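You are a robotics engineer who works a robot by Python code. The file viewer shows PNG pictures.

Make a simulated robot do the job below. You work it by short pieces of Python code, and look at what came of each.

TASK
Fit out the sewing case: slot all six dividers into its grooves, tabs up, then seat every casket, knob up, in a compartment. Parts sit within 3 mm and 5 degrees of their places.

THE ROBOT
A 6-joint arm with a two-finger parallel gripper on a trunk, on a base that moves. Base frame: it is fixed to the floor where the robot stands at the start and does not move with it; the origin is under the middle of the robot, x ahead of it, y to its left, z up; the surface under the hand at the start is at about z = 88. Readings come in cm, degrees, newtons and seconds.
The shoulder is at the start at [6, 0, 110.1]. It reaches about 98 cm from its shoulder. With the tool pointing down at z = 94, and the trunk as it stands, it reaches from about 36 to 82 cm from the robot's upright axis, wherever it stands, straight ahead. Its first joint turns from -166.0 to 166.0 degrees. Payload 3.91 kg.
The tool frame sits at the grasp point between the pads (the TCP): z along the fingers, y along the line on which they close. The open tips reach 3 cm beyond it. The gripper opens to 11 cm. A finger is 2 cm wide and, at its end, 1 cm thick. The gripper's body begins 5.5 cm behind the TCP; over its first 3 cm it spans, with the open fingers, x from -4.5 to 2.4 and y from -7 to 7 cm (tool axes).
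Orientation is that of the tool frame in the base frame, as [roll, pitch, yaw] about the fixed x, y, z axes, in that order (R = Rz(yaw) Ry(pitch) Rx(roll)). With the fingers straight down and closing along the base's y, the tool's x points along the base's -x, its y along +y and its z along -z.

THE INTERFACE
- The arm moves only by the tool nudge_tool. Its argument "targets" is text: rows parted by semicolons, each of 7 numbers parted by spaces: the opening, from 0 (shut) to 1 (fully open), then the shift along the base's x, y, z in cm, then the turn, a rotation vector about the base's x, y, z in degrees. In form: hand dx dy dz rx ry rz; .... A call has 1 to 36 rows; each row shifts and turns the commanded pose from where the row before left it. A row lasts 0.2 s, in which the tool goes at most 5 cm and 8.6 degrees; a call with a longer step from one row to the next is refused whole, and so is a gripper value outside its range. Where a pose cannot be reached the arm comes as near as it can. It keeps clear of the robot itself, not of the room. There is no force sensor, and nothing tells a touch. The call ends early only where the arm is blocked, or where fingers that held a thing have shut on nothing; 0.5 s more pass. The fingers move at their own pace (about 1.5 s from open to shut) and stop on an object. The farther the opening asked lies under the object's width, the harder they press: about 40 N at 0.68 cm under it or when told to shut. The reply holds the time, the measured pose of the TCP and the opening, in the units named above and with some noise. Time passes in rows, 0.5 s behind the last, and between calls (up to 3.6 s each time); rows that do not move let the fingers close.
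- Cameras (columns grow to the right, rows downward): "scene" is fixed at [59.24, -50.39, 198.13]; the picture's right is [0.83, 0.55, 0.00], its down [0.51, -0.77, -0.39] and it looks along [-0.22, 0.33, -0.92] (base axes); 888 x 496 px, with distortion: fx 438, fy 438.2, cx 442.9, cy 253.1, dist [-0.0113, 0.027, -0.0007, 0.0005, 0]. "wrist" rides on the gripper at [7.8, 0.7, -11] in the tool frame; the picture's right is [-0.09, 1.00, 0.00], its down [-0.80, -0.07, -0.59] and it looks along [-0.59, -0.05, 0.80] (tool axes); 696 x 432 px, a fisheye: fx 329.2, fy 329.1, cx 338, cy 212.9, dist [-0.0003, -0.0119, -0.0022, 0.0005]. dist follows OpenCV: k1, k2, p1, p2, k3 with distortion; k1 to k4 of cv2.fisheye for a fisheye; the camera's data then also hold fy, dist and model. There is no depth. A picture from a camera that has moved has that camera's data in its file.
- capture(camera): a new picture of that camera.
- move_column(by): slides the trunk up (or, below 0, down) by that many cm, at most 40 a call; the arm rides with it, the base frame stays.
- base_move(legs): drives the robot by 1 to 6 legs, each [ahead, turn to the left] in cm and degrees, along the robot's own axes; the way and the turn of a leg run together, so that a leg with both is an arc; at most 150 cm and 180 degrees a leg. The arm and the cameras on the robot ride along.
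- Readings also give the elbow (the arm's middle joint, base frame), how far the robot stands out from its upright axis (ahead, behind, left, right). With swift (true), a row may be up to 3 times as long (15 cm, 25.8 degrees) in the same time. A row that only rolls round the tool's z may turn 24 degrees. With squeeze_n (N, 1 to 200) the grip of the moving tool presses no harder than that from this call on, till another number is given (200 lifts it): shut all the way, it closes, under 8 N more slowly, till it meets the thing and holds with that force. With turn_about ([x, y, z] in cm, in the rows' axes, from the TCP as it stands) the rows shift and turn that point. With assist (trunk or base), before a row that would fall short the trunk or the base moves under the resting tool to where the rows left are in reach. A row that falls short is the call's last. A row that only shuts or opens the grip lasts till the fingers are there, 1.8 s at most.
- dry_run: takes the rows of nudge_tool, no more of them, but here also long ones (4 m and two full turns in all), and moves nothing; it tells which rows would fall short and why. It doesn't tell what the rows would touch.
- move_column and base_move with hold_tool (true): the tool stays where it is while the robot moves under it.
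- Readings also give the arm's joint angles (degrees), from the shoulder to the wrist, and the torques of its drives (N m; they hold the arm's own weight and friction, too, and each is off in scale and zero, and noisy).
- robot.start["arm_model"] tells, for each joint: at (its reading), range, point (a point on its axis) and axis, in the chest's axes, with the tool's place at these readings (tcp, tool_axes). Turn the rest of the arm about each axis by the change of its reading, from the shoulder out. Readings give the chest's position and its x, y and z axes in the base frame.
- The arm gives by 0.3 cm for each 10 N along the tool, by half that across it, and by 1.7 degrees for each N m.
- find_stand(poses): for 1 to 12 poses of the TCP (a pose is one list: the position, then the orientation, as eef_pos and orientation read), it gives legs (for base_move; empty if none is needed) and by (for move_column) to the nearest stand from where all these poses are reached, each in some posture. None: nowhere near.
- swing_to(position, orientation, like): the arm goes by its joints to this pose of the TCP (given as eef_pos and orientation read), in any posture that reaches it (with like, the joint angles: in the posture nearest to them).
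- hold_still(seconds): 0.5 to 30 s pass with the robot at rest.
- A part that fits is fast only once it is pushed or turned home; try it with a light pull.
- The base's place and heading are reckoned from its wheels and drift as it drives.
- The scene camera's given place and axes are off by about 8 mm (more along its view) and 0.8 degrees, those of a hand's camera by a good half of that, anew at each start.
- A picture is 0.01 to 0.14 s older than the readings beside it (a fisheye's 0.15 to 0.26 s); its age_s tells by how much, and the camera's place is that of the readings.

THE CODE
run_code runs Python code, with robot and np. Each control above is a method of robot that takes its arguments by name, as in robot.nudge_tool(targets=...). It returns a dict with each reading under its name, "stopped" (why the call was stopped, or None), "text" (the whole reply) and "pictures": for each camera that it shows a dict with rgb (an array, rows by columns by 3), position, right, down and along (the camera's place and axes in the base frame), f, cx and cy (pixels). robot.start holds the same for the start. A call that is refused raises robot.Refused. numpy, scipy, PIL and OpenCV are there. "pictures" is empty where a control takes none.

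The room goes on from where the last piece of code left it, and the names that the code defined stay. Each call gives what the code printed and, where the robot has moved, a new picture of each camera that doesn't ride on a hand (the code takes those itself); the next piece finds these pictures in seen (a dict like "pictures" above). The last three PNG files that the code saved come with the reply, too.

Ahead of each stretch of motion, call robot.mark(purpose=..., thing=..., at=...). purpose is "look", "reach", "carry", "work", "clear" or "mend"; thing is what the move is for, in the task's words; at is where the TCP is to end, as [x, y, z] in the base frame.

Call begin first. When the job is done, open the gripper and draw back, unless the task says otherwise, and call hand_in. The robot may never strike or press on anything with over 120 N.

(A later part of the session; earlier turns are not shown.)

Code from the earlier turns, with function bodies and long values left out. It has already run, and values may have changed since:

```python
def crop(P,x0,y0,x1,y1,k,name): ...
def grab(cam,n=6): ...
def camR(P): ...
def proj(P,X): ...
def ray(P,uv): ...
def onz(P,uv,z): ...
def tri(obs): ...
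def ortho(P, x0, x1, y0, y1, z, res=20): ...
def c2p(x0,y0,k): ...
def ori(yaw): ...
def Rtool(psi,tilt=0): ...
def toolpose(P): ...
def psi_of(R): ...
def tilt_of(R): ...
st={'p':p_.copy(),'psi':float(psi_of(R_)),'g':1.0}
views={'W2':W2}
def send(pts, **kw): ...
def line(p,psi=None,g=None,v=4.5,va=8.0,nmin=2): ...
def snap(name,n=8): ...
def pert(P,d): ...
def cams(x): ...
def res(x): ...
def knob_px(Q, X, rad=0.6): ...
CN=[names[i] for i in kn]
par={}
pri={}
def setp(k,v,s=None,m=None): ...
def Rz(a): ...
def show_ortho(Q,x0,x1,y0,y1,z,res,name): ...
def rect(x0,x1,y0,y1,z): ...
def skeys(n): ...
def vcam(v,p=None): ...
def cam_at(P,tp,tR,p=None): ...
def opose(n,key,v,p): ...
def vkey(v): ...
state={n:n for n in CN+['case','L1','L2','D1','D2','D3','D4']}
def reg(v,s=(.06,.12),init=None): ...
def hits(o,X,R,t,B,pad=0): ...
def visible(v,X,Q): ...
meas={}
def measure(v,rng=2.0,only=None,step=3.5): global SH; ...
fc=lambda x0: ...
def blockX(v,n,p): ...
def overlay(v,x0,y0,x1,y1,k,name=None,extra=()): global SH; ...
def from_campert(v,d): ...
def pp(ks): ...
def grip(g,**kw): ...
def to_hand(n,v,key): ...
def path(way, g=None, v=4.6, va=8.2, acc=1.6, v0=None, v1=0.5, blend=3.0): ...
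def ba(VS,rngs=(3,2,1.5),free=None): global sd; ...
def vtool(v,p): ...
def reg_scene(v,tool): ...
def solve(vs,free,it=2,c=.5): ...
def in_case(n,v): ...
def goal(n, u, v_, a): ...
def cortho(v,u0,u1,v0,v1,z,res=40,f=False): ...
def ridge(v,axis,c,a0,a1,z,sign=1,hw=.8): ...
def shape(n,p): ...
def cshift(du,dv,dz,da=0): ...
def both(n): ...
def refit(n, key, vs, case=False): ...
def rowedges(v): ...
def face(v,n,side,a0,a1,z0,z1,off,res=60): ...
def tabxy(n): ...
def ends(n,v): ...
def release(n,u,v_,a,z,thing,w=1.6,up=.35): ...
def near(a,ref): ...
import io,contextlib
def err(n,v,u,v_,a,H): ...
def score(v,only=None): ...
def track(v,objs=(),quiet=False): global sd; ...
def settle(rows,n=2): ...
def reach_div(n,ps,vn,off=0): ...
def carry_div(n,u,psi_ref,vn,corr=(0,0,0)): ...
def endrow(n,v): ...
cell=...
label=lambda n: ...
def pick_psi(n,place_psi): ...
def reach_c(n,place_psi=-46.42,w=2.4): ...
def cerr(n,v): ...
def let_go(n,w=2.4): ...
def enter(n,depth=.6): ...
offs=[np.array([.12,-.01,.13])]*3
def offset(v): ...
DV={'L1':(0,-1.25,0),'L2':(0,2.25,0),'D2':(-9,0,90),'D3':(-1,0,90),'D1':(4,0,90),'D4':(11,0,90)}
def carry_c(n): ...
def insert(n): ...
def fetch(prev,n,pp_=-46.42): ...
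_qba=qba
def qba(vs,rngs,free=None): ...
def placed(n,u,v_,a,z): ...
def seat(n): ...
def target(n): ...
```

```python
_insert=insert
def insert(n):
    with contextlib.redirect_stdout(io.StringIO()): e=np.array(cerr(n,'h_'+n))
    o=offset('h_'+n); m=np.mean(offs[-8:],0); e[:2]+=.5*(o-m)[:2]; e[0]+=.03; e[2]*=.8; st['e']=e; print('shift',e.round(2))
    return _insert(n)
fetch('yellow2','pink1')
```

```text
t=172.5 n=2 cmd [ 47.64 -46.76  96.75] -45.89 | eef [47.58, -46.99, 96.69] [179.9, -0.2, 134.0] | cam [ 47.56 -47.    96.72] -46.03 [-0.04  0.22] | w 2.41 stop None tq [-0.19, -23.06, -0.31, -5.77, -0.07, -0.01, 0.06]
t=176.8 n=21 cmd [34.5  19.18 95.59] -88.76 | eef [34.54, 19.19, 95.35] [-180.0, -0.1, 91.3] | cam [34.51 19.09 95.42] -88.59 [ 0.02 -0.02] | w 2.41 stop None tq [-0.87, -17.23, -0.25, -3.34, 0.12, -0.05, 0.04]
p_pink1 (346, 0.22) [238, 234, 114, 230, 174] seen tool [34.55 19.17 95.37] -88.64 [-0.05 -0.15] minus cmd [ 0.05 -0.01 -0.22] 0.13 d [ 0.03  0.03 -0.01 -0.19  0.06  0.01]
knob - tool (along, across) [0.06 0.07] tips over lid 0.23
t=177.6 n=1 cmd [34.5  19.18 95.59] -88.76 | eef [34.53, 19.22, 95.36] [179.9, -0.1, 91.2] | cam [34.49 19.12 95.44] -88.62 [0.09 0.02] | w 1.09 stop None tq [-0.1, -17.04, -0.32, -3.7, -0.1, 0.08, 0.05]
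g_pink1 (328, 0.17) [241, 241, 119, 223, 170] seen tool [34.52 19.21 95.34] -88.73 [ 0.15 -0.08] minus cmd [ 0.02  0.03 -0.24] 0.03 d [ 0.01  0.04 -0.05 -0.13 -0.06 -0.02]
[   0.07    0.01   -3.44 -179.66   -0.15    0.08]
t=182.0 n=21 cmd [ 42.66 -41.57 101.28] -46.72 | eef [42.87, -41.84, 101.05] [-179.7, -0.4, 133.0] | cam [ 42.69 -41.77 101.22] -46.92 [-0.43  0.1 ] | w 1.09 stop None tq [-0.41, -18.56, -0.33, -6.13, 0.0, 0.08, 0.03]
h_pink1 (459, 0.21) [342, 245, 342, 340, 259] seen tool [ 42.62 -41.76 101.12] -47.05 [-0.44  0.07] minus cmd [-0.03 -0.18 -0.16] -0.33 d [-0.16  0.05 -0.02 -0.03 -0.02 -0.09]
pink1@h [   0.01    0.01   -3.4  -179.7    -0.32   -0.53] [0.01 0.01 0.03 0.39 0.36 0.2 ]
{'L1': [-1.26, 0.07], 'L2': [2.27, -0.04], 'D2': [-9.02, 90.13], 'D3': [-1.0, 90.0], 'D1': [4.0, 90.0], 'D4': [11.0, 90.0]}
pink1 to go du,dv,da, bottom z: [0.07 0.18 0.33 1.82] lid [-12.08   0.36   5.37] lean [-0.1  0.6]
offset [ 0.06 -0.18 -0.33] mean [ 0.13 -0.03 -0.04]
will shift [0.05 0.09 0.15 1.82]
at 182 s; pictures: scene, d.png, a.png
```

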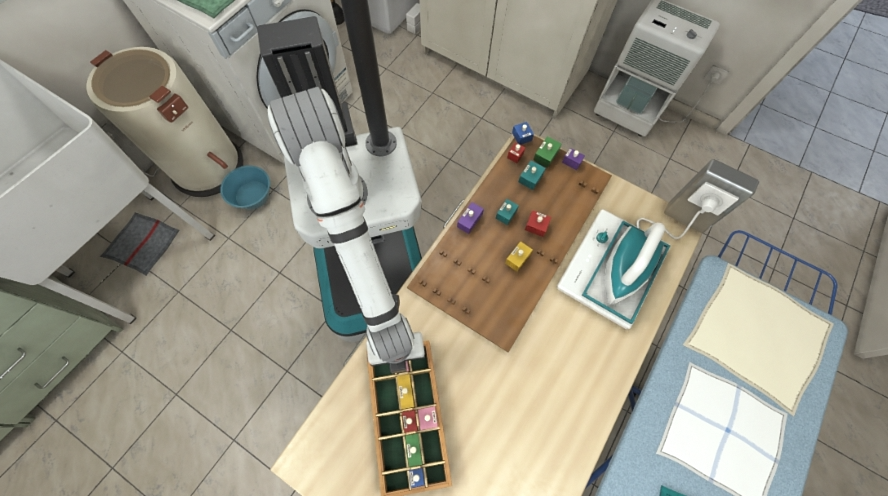

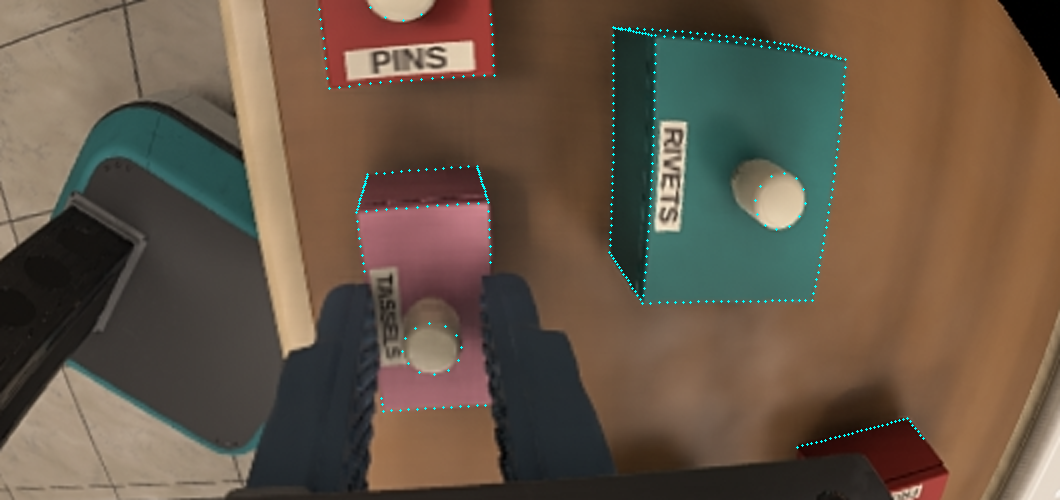

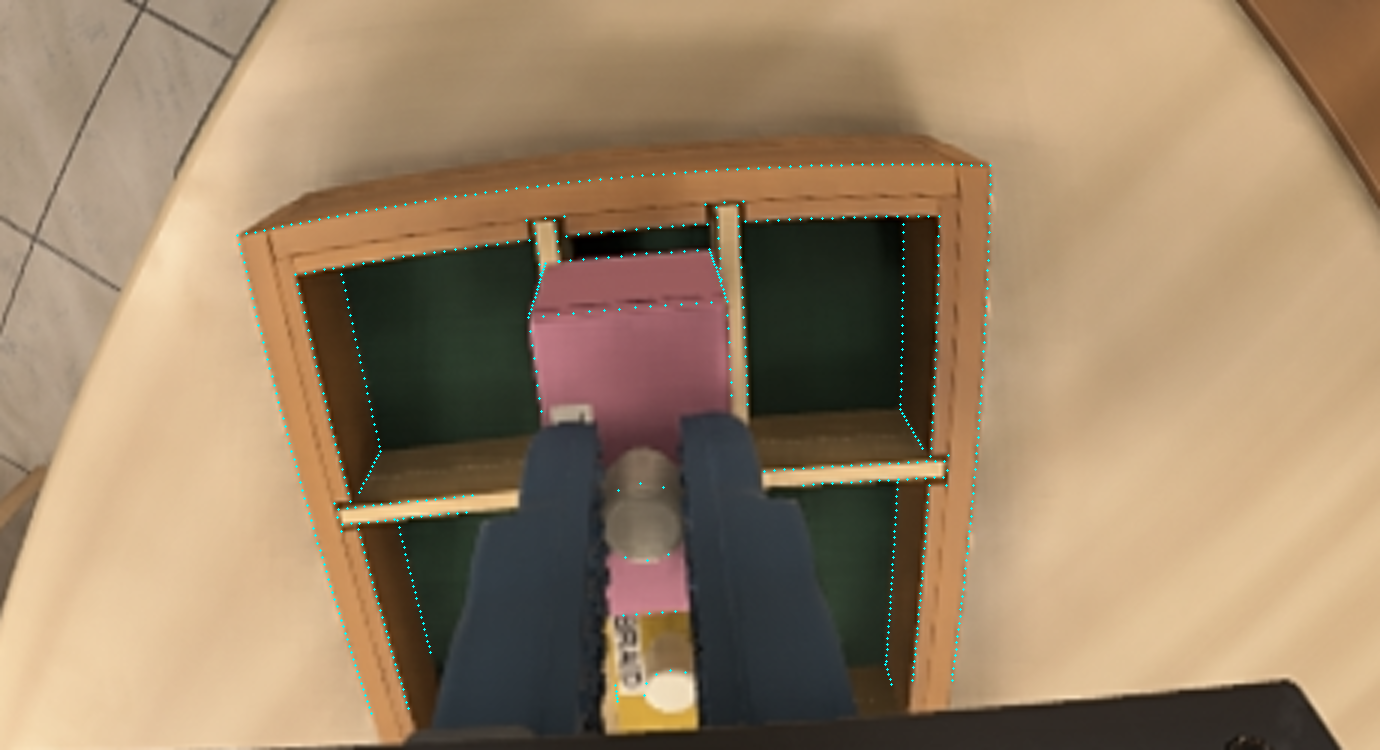

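```python
def case_in(v):
    k='case_'+v; setp(k,par['case'],[.3,.3,1]); old=views[v]['state']['case']; views[v]['state']['case']=k
    for rng in(1.5,1.2,1.2): measure(v,rng,['case']); solve([v],[k],2)
    views[v]['state']['case']=old; return (par[k]-par['case']).round(2)
for v in('S','SE1','Sp_pink2','Sp_blue2','Sp_green1','Sp_yellow2','Sp_pink1'): print(v,case_in(v))
offs=offs[3:]+[np.array([.11,-.13,-.25])]*2
print(insert('pink1'))
```

```text
S [-0.01 -0.01  0.01]
SE1 [-0.02 -0.    0.01]
Sp_pink2 [0.02 0.02 0.15]
Sp_blue2 [0.02 0.01 0.17]
Sp_green1 [0.02 0.01 0.17]
Sp_yellow2 [0.02 0.   0.17]
Sp_pink1 [0.02 0.   0.17]
shift [0.07 0.13 0.26 1.82]
t=183.6 n=8 cmd [ 42.77 -41.51  98.86] -46.45 | eef [42.9, -41.8, 98.7] [-179.8, -0.4, 133.6] | cam [ 42.98 -41.69  98.67] -46.41 [-0.42  0.16] | w 1.09 stop None tq [-0.11, -19.85, -0.4, -5.38, 0.03, -0.06, 0.0]
e_pink1 (461, 0.2) [347, 203, 346, 344, 233] seen tool [ 42.85 -41.69  98.82] -46.57 [-0.48  0.1 ] minus cmd [ 0.08 -0.18 -0.04] -0.11 d [-0.08  0.05  0.14 -0.06  0.06 -0.16]
slip [-0.01 -0.    0.01 -0.34 -0.09 -0.69] dtq [ 0.3  -1.29 -0.07  0.75  0.03 -0.14 -0.03] fit 46
pink1 to go du,dv,da, bottom z: [-0.07 -0.03  0.17 -0.45] lid [-11.99   0.57   3.09] lean [-0.8  0.7]
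offset [ 0.13 -0.1  -0.11]
t=185.1 n=6 cmd [ 42.74 -41.52  96.23] -46.45 | eef [42.82, -41.76, 96.4] [-179.8, -0.2, 133.5] | cam [ 42.79 -41.75  96.3 ] -46.58 [-0.22  0.11] | w 1.09 stop None tq [0.13, -16.24, -0.33, -4.09, 0.14, -0.03, -0.07]
s_pink1 (459, 0.21) [331, 255, 330, 330, 255] seen tool [ 42.74 -41.63  96.34] -46.63 [-0.27 -0.02] minus cmd [ 0.   -0.11  0.11] -0.18 d [-0.07  0.12 -0.01 -0.08  0.02 -0.09]
lid at [-12.1    0.53   0.61] dtq [ 0.54  2.32  0.    2.04  0.14 -0.11 -0.1 ]
True
at 185 s; pictures: scene, b.png, c.png
```

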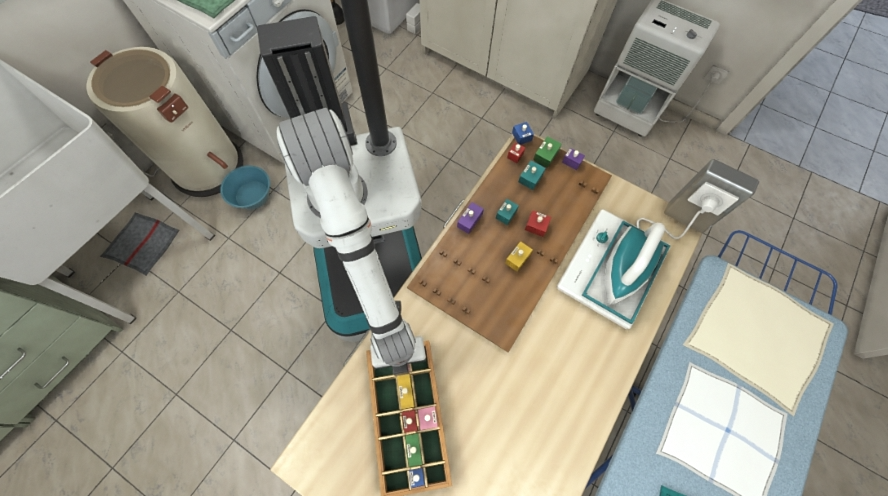

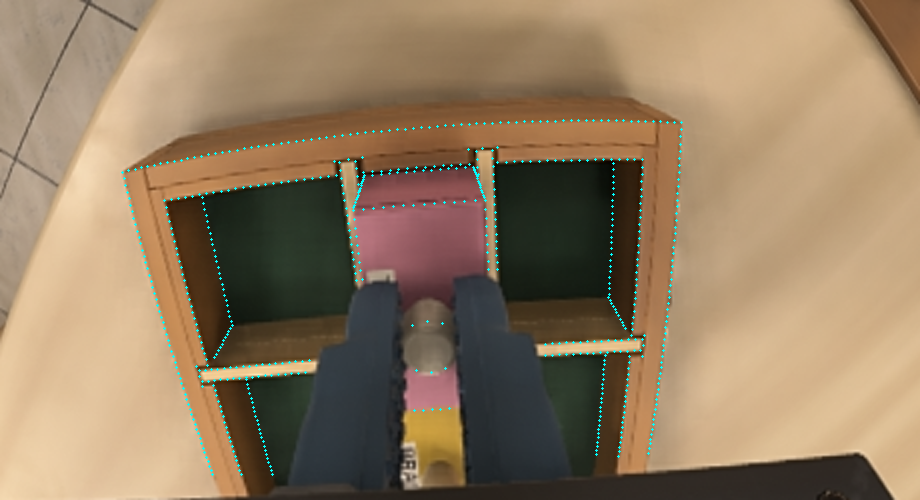

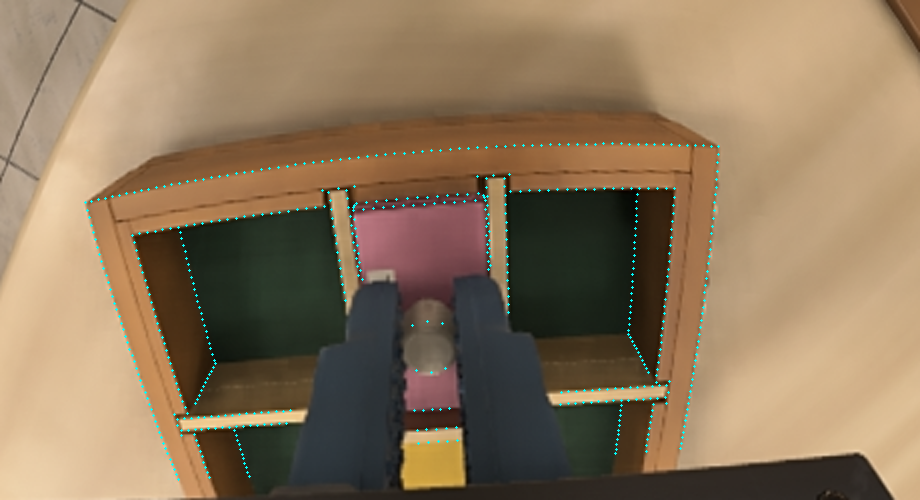

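```python
let_go('pink1')
par['case']=par['case']+[.02,0,.17]; offs=[np.array([.12,-.06,-.02])]*4
def fetch2(n,pp_=-46.3):
    reach_c(n,pp_); overlay('p_'+n,130,0,660,250,2,'d.png')
    if np.abs(st['off'][:2]).max()>.33 or st['r']['stopped']: print('CHECK'); return
    carry_c(n)
fetch2('yellow1')
```

```text
t=185.8 n=2 cmd [ 42.74 -41.52  96.43] -46.45 | eef [42.82, -41.76, 96.4] [-179.8, -0.2, 133.5] | cam [ 42.78 -41.75  96.3 ] -46.57 [-0.2   0.13] | w 2.42 stop None tq [-0.23, -18.72, -0.33, -5.3, -0.01, 0.01, 0.03]
t=188.9 n=15 cmd [51.83 -1.66 95.59] -93.88 | eef [51.97, -1.73, 95.43] [-179.8, -0.3, 86.0] | cam [51.97 -1.73 95.34] -93.9 [0.   0.39] | w 2.42 stop None tq [-0.16, -21.85, -0.32, -5.15, 0.12, -0.12, -0.04]
p_yellow1 (344, 0.27) [226, 104, 227, 189, 228] seen tool [51.96 -1.77 95.64] -93.9 [-0.16  0.31] minus cmd [ 0.12 -0.12  0.05] -0.02 d [-0.01 -0.04  0.25 -0.04  0.07  0.05]
knob - tool (along, across) [-0.02  0.  ] tips over lid 0.5
t=189.7 n=1 cmd [51.83 -1.66 95.59] -93.88 | eef [51.92, -1.91, 95.44] [-179.9, -0.4, 86.1] | cam [51.93 -1.91 95.49] -93.97 [-0.03  0.35] | w 1.1 stop None tq [-0.17, -21.24, -0.33, -5.46, 0.05, -0.04, -0.03]
g_yellow1 (341, 0.21) [243, 244, 209, 244, 225] seen tool [51.94 -1.83 95.43] -93.76 [-0.1   0.37] minus cmd [ 0.1  -0.17 -0.16] 0.12 d [ 0.01  0.08 -0.04 -0.01  0.05  0.18]
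[  -0.12    0.02   -3.52 -179.92    0.13   -0.36]
t=193.6 n=19 cmd [ 59.17 -53.03 100.26] -46.3 | eef [59.06, -53.18, 100.31] [-180.0, -0.3, 133.6] | cam [ 59.01 -53.3  100.34] -46.44 [-0.06  0.33] | w 1.1 stop None tq [-0.4, -28.61, -0.4, -7.07, -0.01, -0.02, 0.04]
h_yellow1 (791, 0.26) [554, 481, 534, 497, 535] seen tool [ 59.01 -53.24 100.35] -46.48 [-0.28  0.45] minus cmd [-0.16 -0.21  0.09] -0.17 d [-0.03 -0.    0.02  0.18  0.15 -0.06]
yellow1@h [  -0.15    0.01   -3.48 -179.7     0.06   -0.66] [0.01 0.01 0.02 0.24 0.36 0.14]
{'L1': [-1.25, -0.06], 'L2': [2.3, -0.14], 'D2': [-9.0, 90.0], 'D3': [-0.99, 90.04], 'D1': [3.97, 89.95], 'D4': [11.02, 89.95]}
yellow1 to go du,dv,da, bottom z: [ 0.17  0.19 -0.1   0.99] lid [7.32 4.32 4.54] lean [-0.3 -0.1]
offset [-0.05 -0.24 -0.13] mean [ 0.12 -0.06 -0.02]
will shift [ 0.08  0.08 -0.17  0.99]
at 194 s; pictures: scene, d.png, a.png
```

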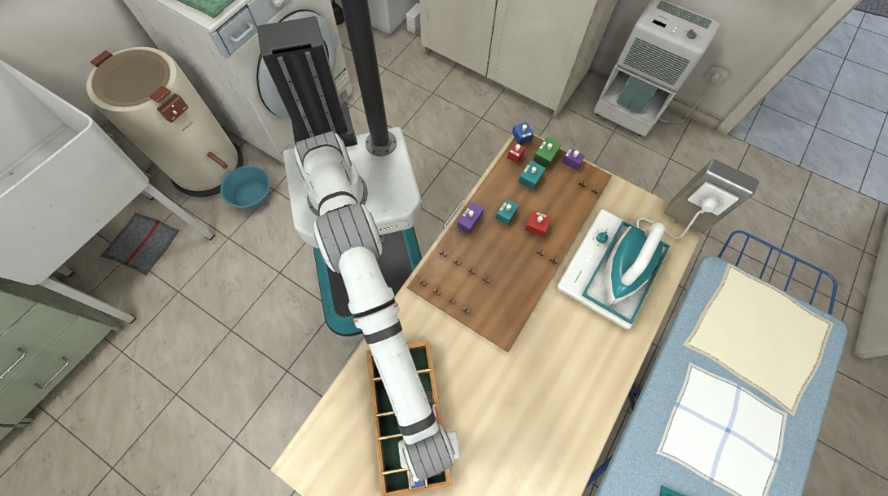

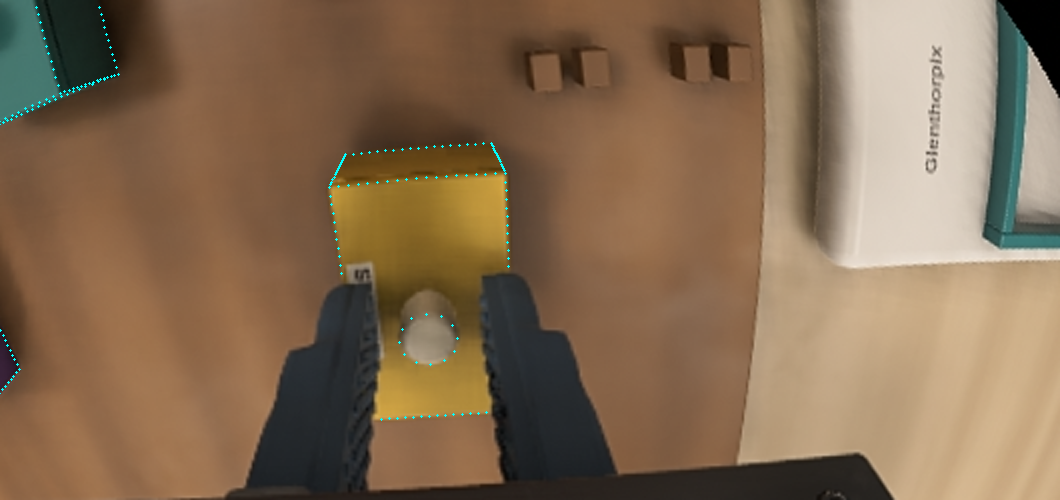

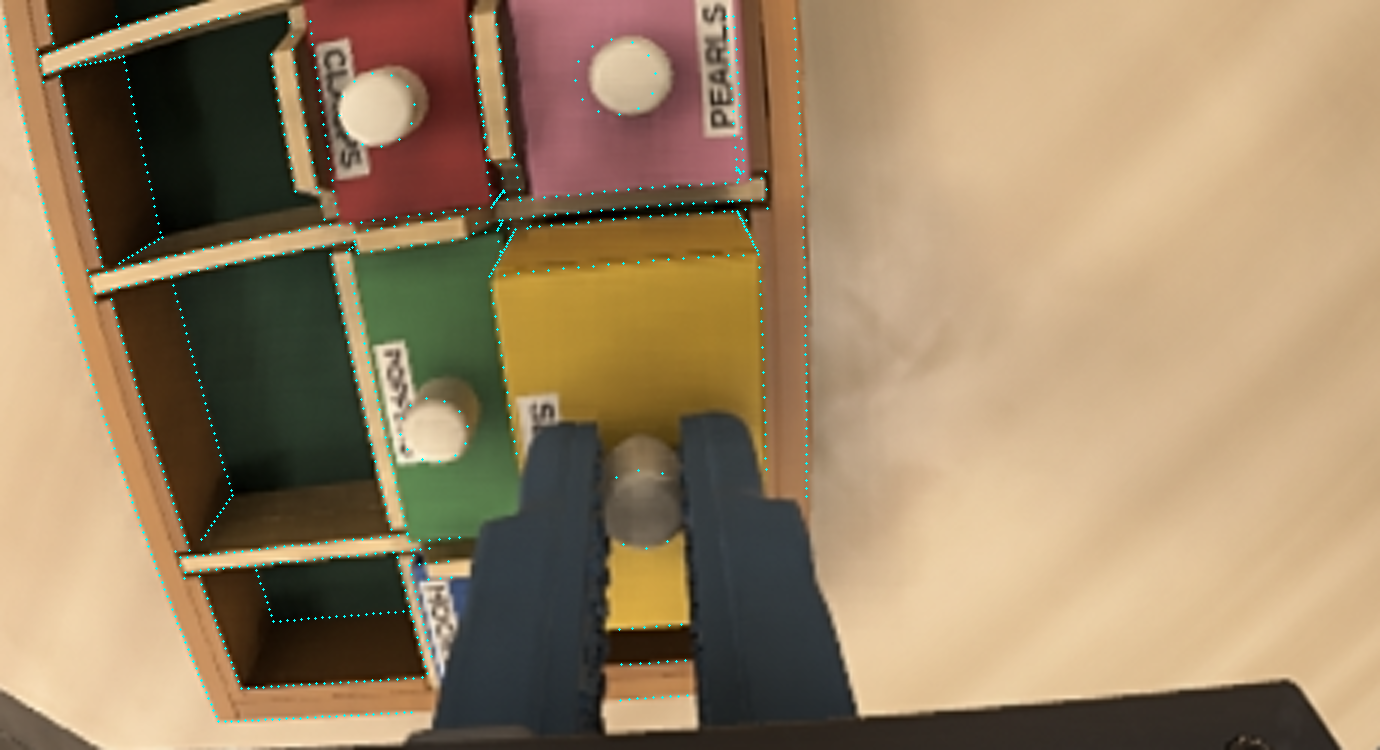

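```python
def hover_fit(n):
    vn='h_'+n; fix=['case']+list(DV)
    for rng in(4,3,2,1.5): measure(vn,rng,fix); solve([vn],['v_'+vn]+([k+'@c' for k in DV] if rng<3 else []),3,max(.6,rng/2.5))
    for m,k in state.items():
        if m in CN and '@c' in k:
            u,v_,a=target(m); a=(a-par[k][3]+90)%180-90+par[k][3]; placed(m,u,v_,a,.6); best=[]
            for d in([0,0],[.1,.1],[-.1,.1],[.1,-.1],[-.1,-.1]):
                par[k]=pri[k][0]+np.r_[d,0,0,0,0]
                for rng in(2.5,1.5): 
                    try: measure(vn,rng,[m])
                    except ValueError: meas[vn]={}
                    solve([vn],[k],2)
                best.append((score(vn),par[k].copy()))
                if not meas[vn]: break
            par[k]=max(best,key=lambda b:b[0])[1]
    qba([vn],(2,1.5),['v_'+vn,n+'@h']+[k+'@c' for k in DV]); tp,tR=vtool(vn,par)
    print('refit',round(score(vn)),(tp-st['p']).round(2),(par['v_'+vn]-pri['v_'+vn][0]).round(2),'offset',offset(vn).round(2)); cerr(n,vn); overlay(vn,130,0,590,250,3,'a.png')
hover_fit('yellow1')
```

```text
refit 640 [-0.19 -0.17  0.08] [-0.05  0.04  0.02  0.02  0.08  0.02] offset [-0.05 -0.25 -0.1 ]
yellow1 to go du,dv,da, bottom z: [ 0.17  0.19 -0.17  0.98] lid [7.31 4.31 4.53] lean [-0.3 -0.1]
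at 194 s; pictures: a.png
```

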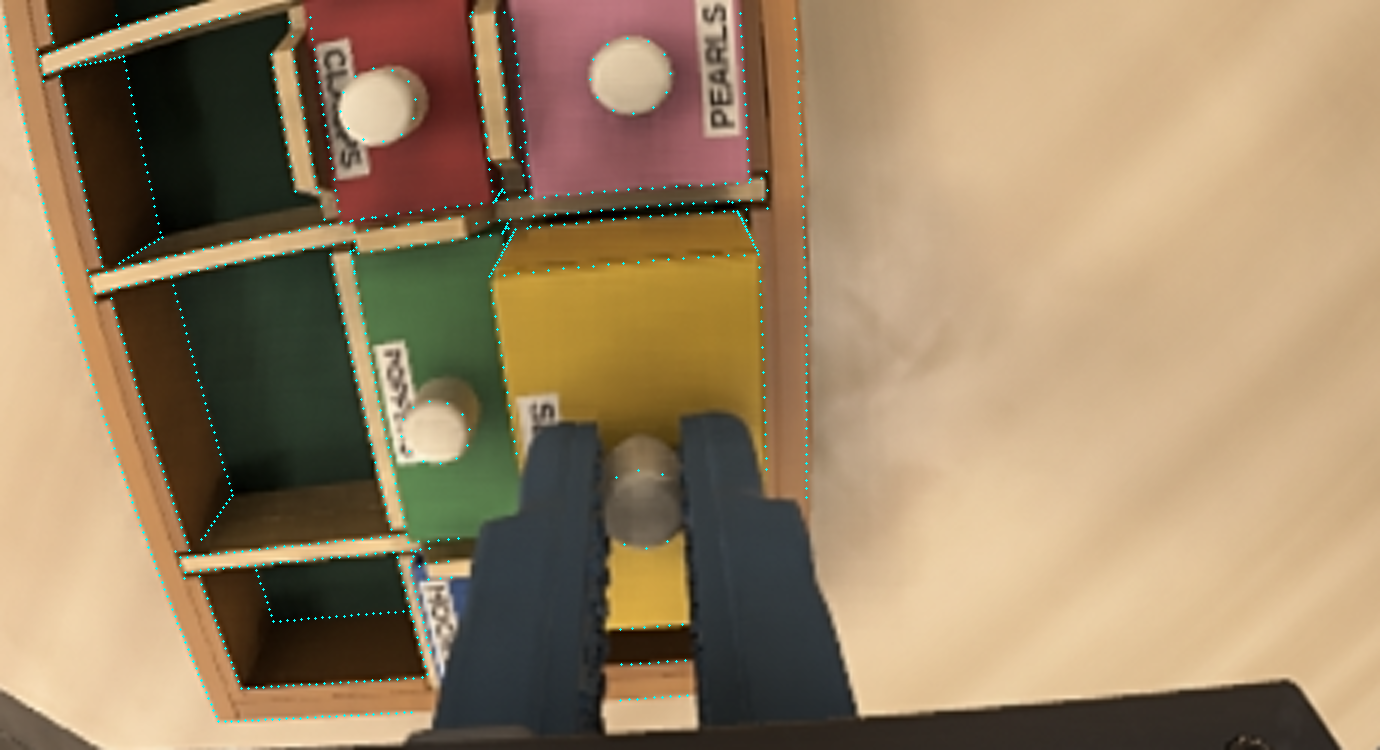

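```python
def trim(n,gain=.5):
    with contextlib.redirect_stdout(io.StringIO()): e=np.array(cerr(n,'h_'+n))
    o=offset('h_'+n); m=np.mean(offs[-8:],0); e[:2]+=gain*(o-m)[:2]; i,j,a=cell[n]; D=max(0,e[3]-(1.5 if i==2 or j==1 else .3))
    send(settle([(0,*cshift(e[0],e[1],-d,e[2]*.8)) for d in(.55*D,D)],1))
    vn='h_'+n; snap(vn); track(vn,[n+'@h']); hover_fit(n)
def insert2(n):
    with contextlib.redirect_stdout(io.StringIO()): e=np.array(cerr(n,'h_'+n))
    e[:3]*=.75; e[0]+=.02; st['e']=e; print('shift',e.round(2)); return _insert(n)
trim('yellow1',.4)
```

```text
t=194.3 n=3 cmd [ 59.32 -53.02  99.57] -46.43 | eef [59.41, -53.12, 99.58] [-179.9, -0.4, 133.6] | cam [ 59.3  -53.26  99.57] -46.55 [-0.2   0.27] | w 1.1 stop None tq [0.49, -28.19, -0.32, -7.44, 0.05, 0.08, -0.05]
h_yellow1 (799, 0.17) [640, 453, 640, 623, 638] seen tool [ 59.33 -53.16  99.71] -46.44 [-0.31  0.26] minus cmd [ 0.   -0.14  0.13] -0.01 d [-0.03  0.03  0.13  0.02  0.03  0.03]
refit 654 [-0.   -0.16  0.1 ] [-0.04  0.01  0.09 -0.02  0.02  0.05] offset [ 0.07 -0.12  0.01]
yellow1 to go du,dv,da, bottom z: [-0.06 -0.04  0.15  0.3 ] lid [7.54 4.55 3.85] lean [-0.2  0.2]
at 194 s; pictures: scene, a.png
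```

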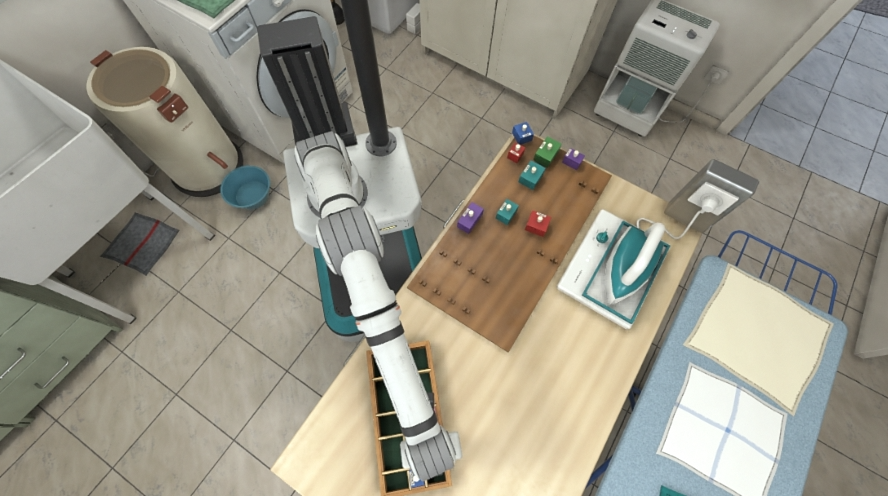

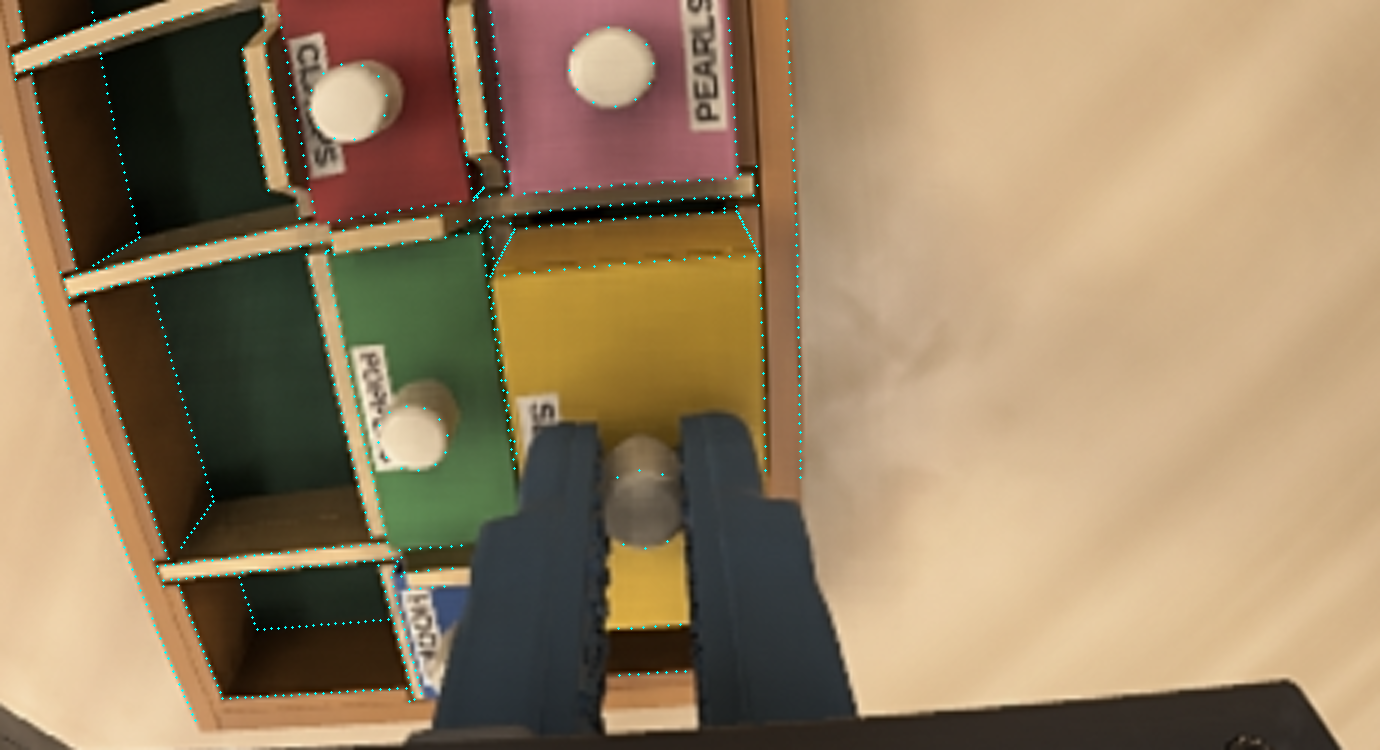

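```python
print(insert2('yellow1'))
```

```text
shift [-0.02 -0.03  0.11  0.3 ]
t=195.6 n=5 cmd [ 59.27 -53.01  98.68] -46.32 | eef [59.32, -53.26, 98.64] [-180.0, -0.3, 133.3] | cam [ 59.24 -53.21  98.63] -46.57 [-0.11  0.3 ] | w 1.1 stop None tq [-0.07, -29.04, -0.36, -7.08, 0.04, 0.05, -0.02]
e_yellow1 (818, 0.18) [640, 384, 515, 635, 312] seen tool [ 59.27 -53.19  98.56] -46.47 [-0.24  0.3 ] minus cmd [ 0.   -0.18 -0.11] -0.14 d [-0.01  0.05 -0.07  0.04  0.08  0.17]
slip [-0.01  0.02  0.04  0.33  0.08  0.34] dtq [-0.56 -0.85 -0.04  0.36 -0.01 -0.03  0.03] fit 63
yellow1 to go du,dv,da, bottom z: [ 0.01 -0.03 -0.15 -0.77] lid [7.49 4.53 2.78] lean [0.2 0.1]
offset [ 0.08 -0.12 -0.14]
t=197.1 n=6 cmd [ 59.25 -53.01  96.25] -46.32 | eef [59.18, -53.12, 96.44] [-180.0, -0.3, 133.3] | cam [ 59.23 -53.25  96.47] -46.46 [-0.23  0.31] | w 1.1 stop None tq [-0.13, -24.68, -0.33, -5.86, 0.04, -0.23, 0.01]
s_yellow1 (859, 0.19) [675, 667, 274, 360, 559] seen tool [ 59.25 -53.19  96.44] -46.42 [-0.27  0.25] minus cmd [ 0.   -0.17  0.19] -0.1 d [ 0.04 -0.   -0.01 -0.01  0.05  0.15]
lid at [7.48 4.51 0.66] dtq [-0.62  3.51 -0.01  1.58 -0.01 -0.31  0.06]
True
at 197 s; pictures: scene, b.png, c.png
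```

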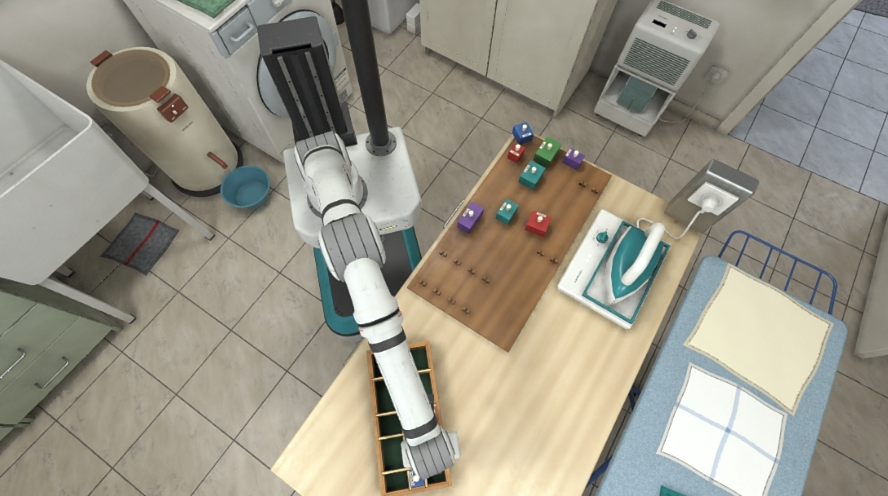

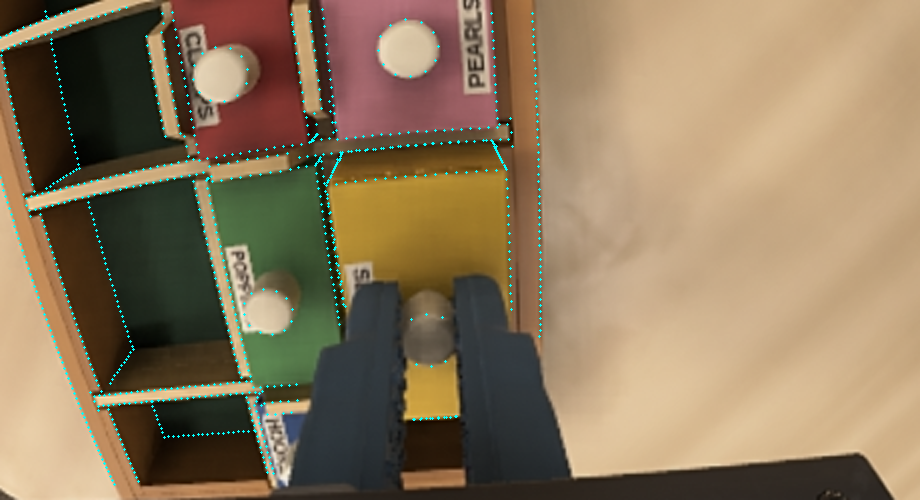

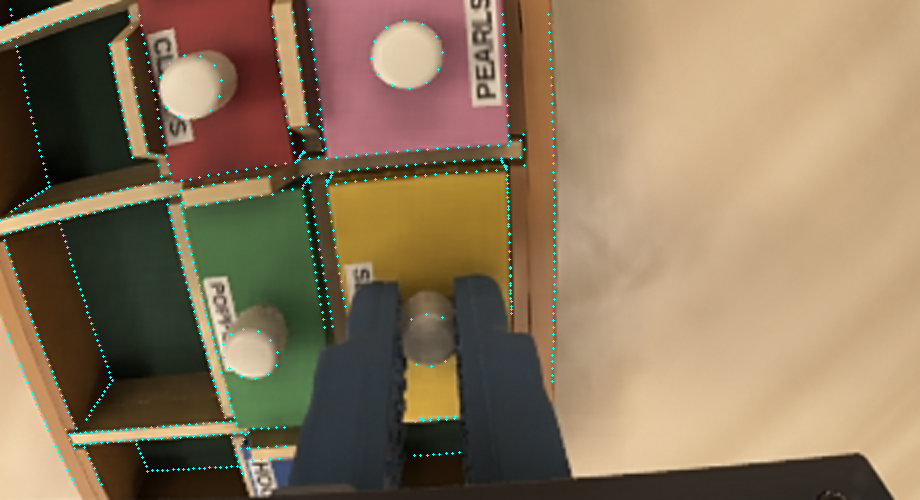

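```python
def fetch(prev,n,pp_=-46.3):
    let_go(prev); reach_c(n,pp_); overlay('p_'+n,130,0,660,250,2,'d.png')
    if np.abs(st['off'][:2]).max()>.33 or st['r']['stopped']: print('CHECK'); return
    carry_c(n); hover_fit(n)
fetch('yellow1','red1')
```

```text
t=197.9 n=2 cmd [ 59.25 -53.01  96.45] -46.32 | eef [59.21, -53.13, 96.49] [-179.8, -0.4, 133.5] | cam [ 59.31 -53.22  96.51] -46.48 [-0.27  0.33] | w 2.4 stop None tq [-0.07, -28.94, -0.3, -6.74, 0.08, -0.03, -0.02]
t=202.9 n=24 cmd [34.35 26.67 95.59] 1.21 | eef [34.41, 26.6, 95.53] [180.0, -0.3, -179.1] | cam [34.41 26.64 95.56] 1.01 [-0.27  0.07] | w 2.4 stop None tq [0.19, -22.38, -0.37, -5.32, 0.11, -0.09, -0.04]
p_red1 (389, 0.19) [260, 126, 262, 160, 245] seen tool [34.33 26.63 95.48] 1.08 [-0.13 -0.05] minus cmd [-0.02 -0.04 -0.11] -0.13 d [-0.08  0.01 -0.06 -0.08 -0.15  0.13]
knob - tool (along, across) [ 0.14 -0.04] tips over lid 0.34
t=203.7 n=1 cmd [34.35 26.67 95.59] 1.21 | eef [34.41, 26.61, 95.52] [180.0, -0.3, -179.1] | cam [34.42 26.64 95.54] 1.01 [-0.27  0.07] | w 1.12 stop None tq [-0.14, -21.84, -0.33, -5.59, 0.03, 0.01, 0.0]
g_red1 (389, 0.2) [245, 126, 251, 171, 236] seen tool [34.32 26.57 95.41] 1.08 [-0.12  0.01] minus cmd [-0.03 -0.1  -0.18] -0.13 d [-0.1  -0.05 -0.12 -0.02 -0.16  0.13]
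[ 0.16 -0.01 -3.51 90.38 -0.02 -0.12]
t=209.2 n=27 cmd [ 62.81 -56.79 100.24] -46.58 | eef [62.84, -57.04, 100.23] [-179.9, 0.0, 133.1] | cam [ 62.84 -57.02 100.2 ] -46.78 [-0.17  0.05] | w 1.12 stop None tq [-0.27, -31.12, -0.26, -7.24, 0.07, -0.08, -0.02]
h_red1 (717, 0.19) [564, 562, 462, 568, 474] seen tool [ 62.84 -57.   100.2 ] -46.63 [-0.1   0.02] minus cmd [ 0.03 -0.21 -0.05] -0.04 d [ 0.    0.03 -0.02  0.03 -0.02  0.21]
red1@h [ 0.14  0.   -3.45 89.98 -0.05 -0.26] [0.01 0.01 0.03 0.32 0.32 0.21]
{'L1': [-1.25, -0.04], 'L2': [2.31, -0.22], 'D2': [-9.0, 90.0], 'D3': [-1.0, 90.0], 'D1': [3.95, 89.93], 'D4': [11.01, 89.87]}
red1 to go du,dv,da, bottom z: [-0.04  0.05  0.51  0.86] lid [13.04  4.46  4.41] lean [-0.2  0.2]
offset [ 0.16 -0.12 -0.15] mean [ 0.11 -0.07 -0.04]
will shift [0.01 0.02 0.44 0.86]
refit 601 [ 0.04 -0.2  -0.05] [ 0.02  0.04 -0.02 -0.02  0.05  0.11] offset [ 0.16 -0.12 -0.15]
red1 to go du,dv,da, bottom z: [-0.03  0.05  0.5   0.86] lid [13.04  4.46  4.41] lean [-0.1  0.2]
at 209 s; pictures: scene, d.png, a.png
```

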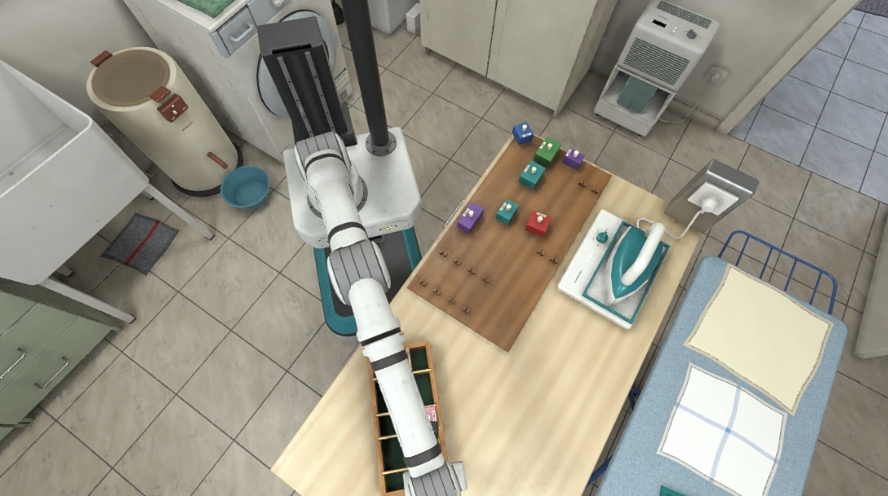

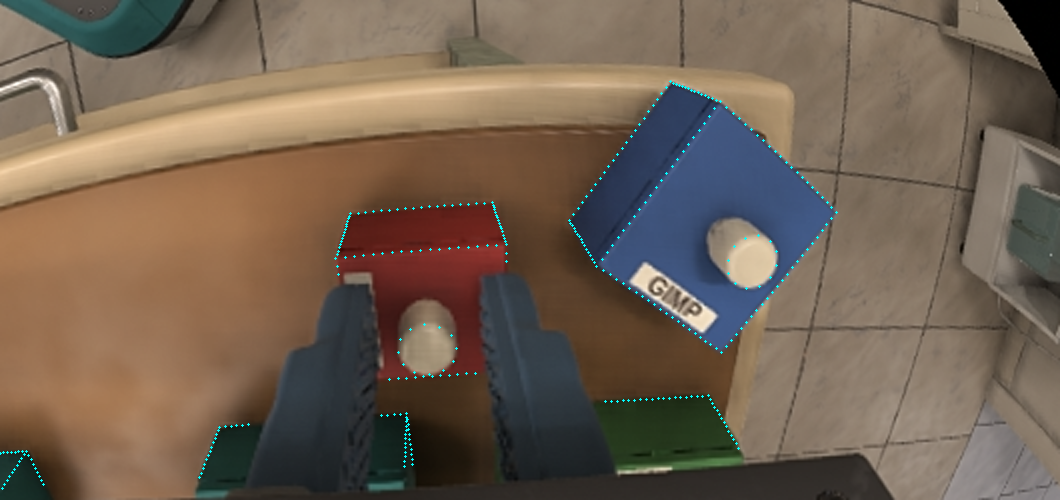

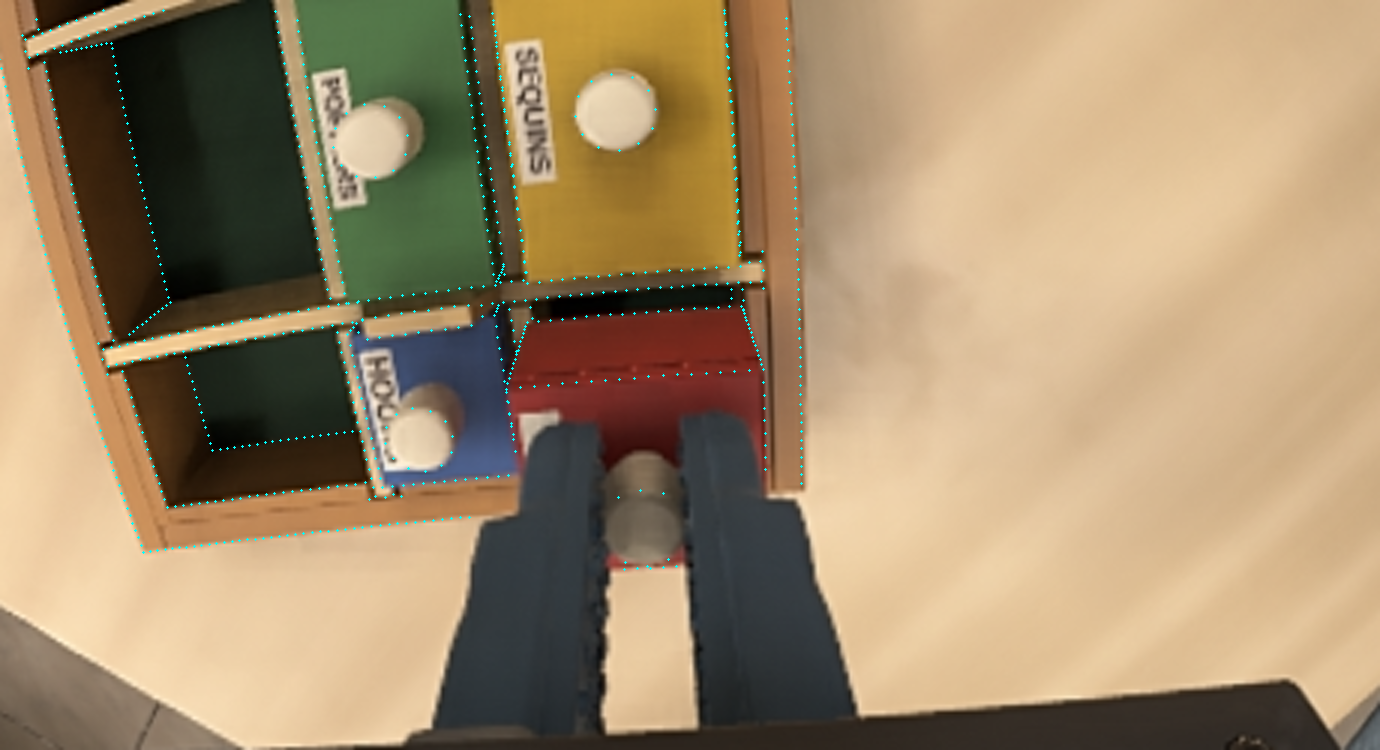

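```python
print(insert('red1'))
```

```text
shift [0.02 0.03 0.4  0.86]
t=210.7 n=6 cmd [ 62.82 -56.77  98.79] -46.18 | eef [62.96, -56.89, 98.75] [-180.0, -0.1, 133.8] | cam [ 62.83 -56.98  98.93] -46.34 [-0.05  0.06] | w 1.12 stop None tq [-0.12, -31.26, -0.46, -7.5, 0.06, 0.0, -0.01]
e_red1 (741, 0.16) [616, 257, 439, 618, 267] seen tool [ 62.87 -56.91  98.81] -46.19 [-0.14  0.  ] minus cmd [ 0.05 -0.14  0.02] -0.01 d [-0.03  0.03 -0.03 -0.06  0.08  0.08]
slip [-0.04  0.01  0.06  0.24  0.01  0.12] dtq [ 0.15 -0.14 -0.2  -0.26 -0.01  0.08  0.01] fit 35
red1 to go du,dv,da, bottom z: [ 0.07 -0.03 -0.28 -0.47] lid [12.94  4.54  3.08] lean [-0.   0.1]
offset [ 0.12 -0.07 -0.01]
t=212.1 n=6 cmd [ 62.82 -56.8   96.13] -46.18 | eef [62.78, -56.96, 96.47] [179.9, -0.1, 133.8] | cam [ 62.82 -56.96  96.54] -46.32 [0.18 0.12] | w 1.12 stop None tq [1.0, -24.55, -0.25, -4.49, -0.26, -0.12, -0.02]
s_red1 (756, 0.16) [621, 425, 322, 621, 196] seen tool [ 62.83 -56.81  96.49] -46.22 [ 0.02 -0.06] minus cmd [ 0.   -0.01  0.36] -0.03 d [ 0.03  0.15 -0.02 -0.19  0.07  0.04]
lid at [12.86  4.58  0.76] dtq [ 1.27  6.57  0.01  2.75 -0.33 -0.04  0.  ]
True
at 212 s; pictures: scene, b.png, c.png
```

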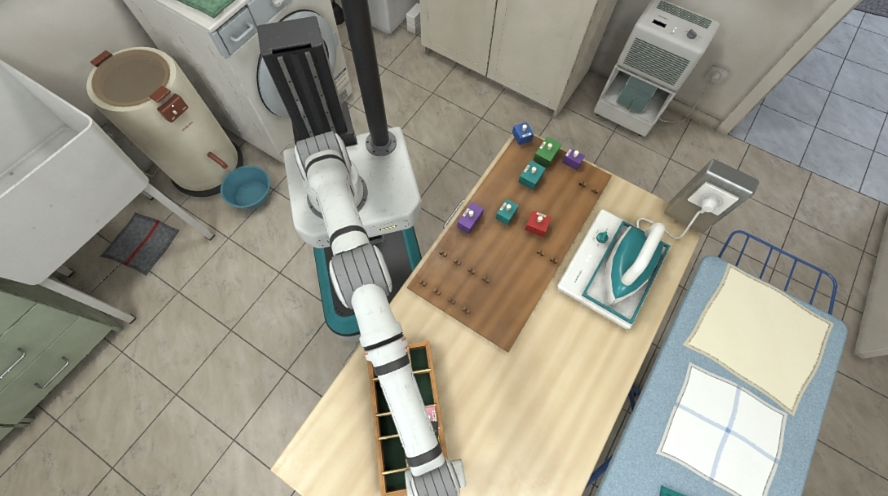

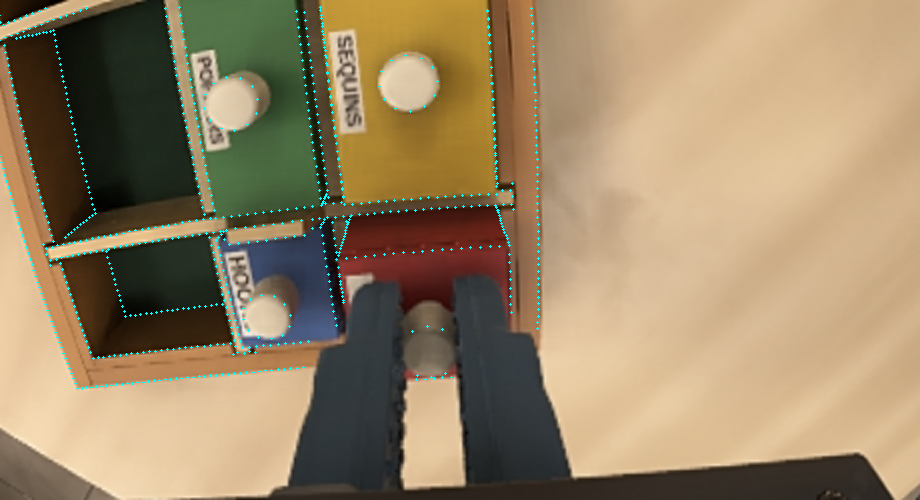

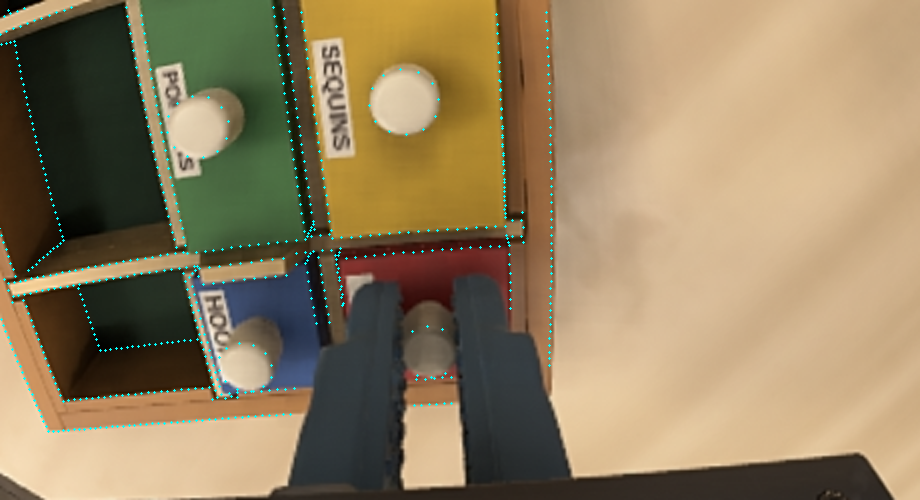

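```python
fetch('red1','purple2')
```

```text
t=212.8 n=2 cmd [ 62.82 -56.8   96.33] -46.18 | eef [62.97, -56.89, 96.47] [179.9, 0.0, 133.8] | cam [ 62.83 -56.88  96.49] -46.22 [0.06 0.07] | w 2.4 stop None tq [0.21, -27.82, -0.4, -5.81, -0.17, -0.06, 0.01]
t=218.2 n=26 cmd [49.39 34.45 95.59] -88.99 | eef [49.47, 34.46, 95.59] [179.9, 0.1, 91.1] | cam [49.47 34.34 95.59] -88.83 [0.14 0.03] | w 2.41 stop None tq [-0.61, -27.86, -0.27, -7.14, 0.09, -0.11, 0.04]
p_purple2 (344, 0.28) [201, 197, 203, 200, 133] seen tool [49.4  34.39 95.42] -88.9 [-0.03 -0.16] minus cmd [ 0.02 -0.06 -0.16] 0.09 d [-0.06 -0.01 -0.17 -0.13  0.15 -0.03]
knob - tool (along, across) [0.01 0.1 ] tips over lid 0.29
t=219.1 n=2 cmd [49.47 34.45 95.59] -88.99 | eef [49.48, 34.38, 95.52] [179.9, 0.0, 90.6] | cam [49.58 34.35 95.54] -89.32 [0.1  0.03] | w 1.11 stop None tq [-0.15, -28.76, -0.46, -7.07, 0.04, -0.05, -0.01]
g_purple2 (369, 0.21) [218, 217, 212, 218, 196] seen tool [49.49 34.35 95.49] -89.4 [-0.02 -0.13] minus cmd [ 0.02 -0.1  -0.1 ] -0.41 d [-0.05 -0.01 -0.05 -0.14  0.12 -0.04]
[-0.02  0.   -3.58 90.39  0.02  0.13]
t=225.2 n=29 cmd [ 56.79 -62.8  100.32] -46.6 | eef [56.89, -62.76, 100.22] [-179.7, -0.1, 133.3] | cam [ 56.86 -62.73 100.26] -46.67 [-0.27  0.01] | w 1.11 stop None tq [-0.33, -30.37, -0.36, -7.23, 0.03, -0.03, 0.04]
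h_purple2 (644, 0.24) [486, 311, 486, 263, 486] seen tool [ 56.79 -62.84 100.28] -46.66 [-0.32  0.02] minus cmd [ 0.   -0.04 -0.04] -0.06 d [-0.08 -0.09  0.04  0.09  0.05  0.03]
purple2@h [-0.05  0.01 -3.54 90.45 -0.2   0.07] [0.01 0.01 0.03 0.23 0.34 0.19]
{'L1': [-1.25, -0.15], 'L2': [2.23, 0.02], 'D2': [-9.0, 90.0], 'D3': [-1.0, 90.0], 'D1': [4.0, 90.0], 'D4': [11.0, 89.95]}
purple2 to go du,dv,da, bottom z: [ 0.13 -0.02 -0.04  0.79] lid [12.89 -3.96  4.34] lean [0.2 0.5]
offset [ 0.02 -0.06 -0.06] mean [ 0.11 -0.07 -0.04]
will shift [ 0.09 -0.01 -0.05  0.79]
refit 550 [ 0.01 -0.05 -0.14] [-0.08 -0.11 -0.06 -0.06  0.01  0.02] offset [ 0.03 -0.07 -0.07]
purple2 to go du,dv,da, bottom z: [ 0.11 -0.01 -0.02  0.75] lid [12.9  -3.97  4.3 ] lean [0.2 0.5]
at 225 s; pictures: scene, d.png, a.png
```

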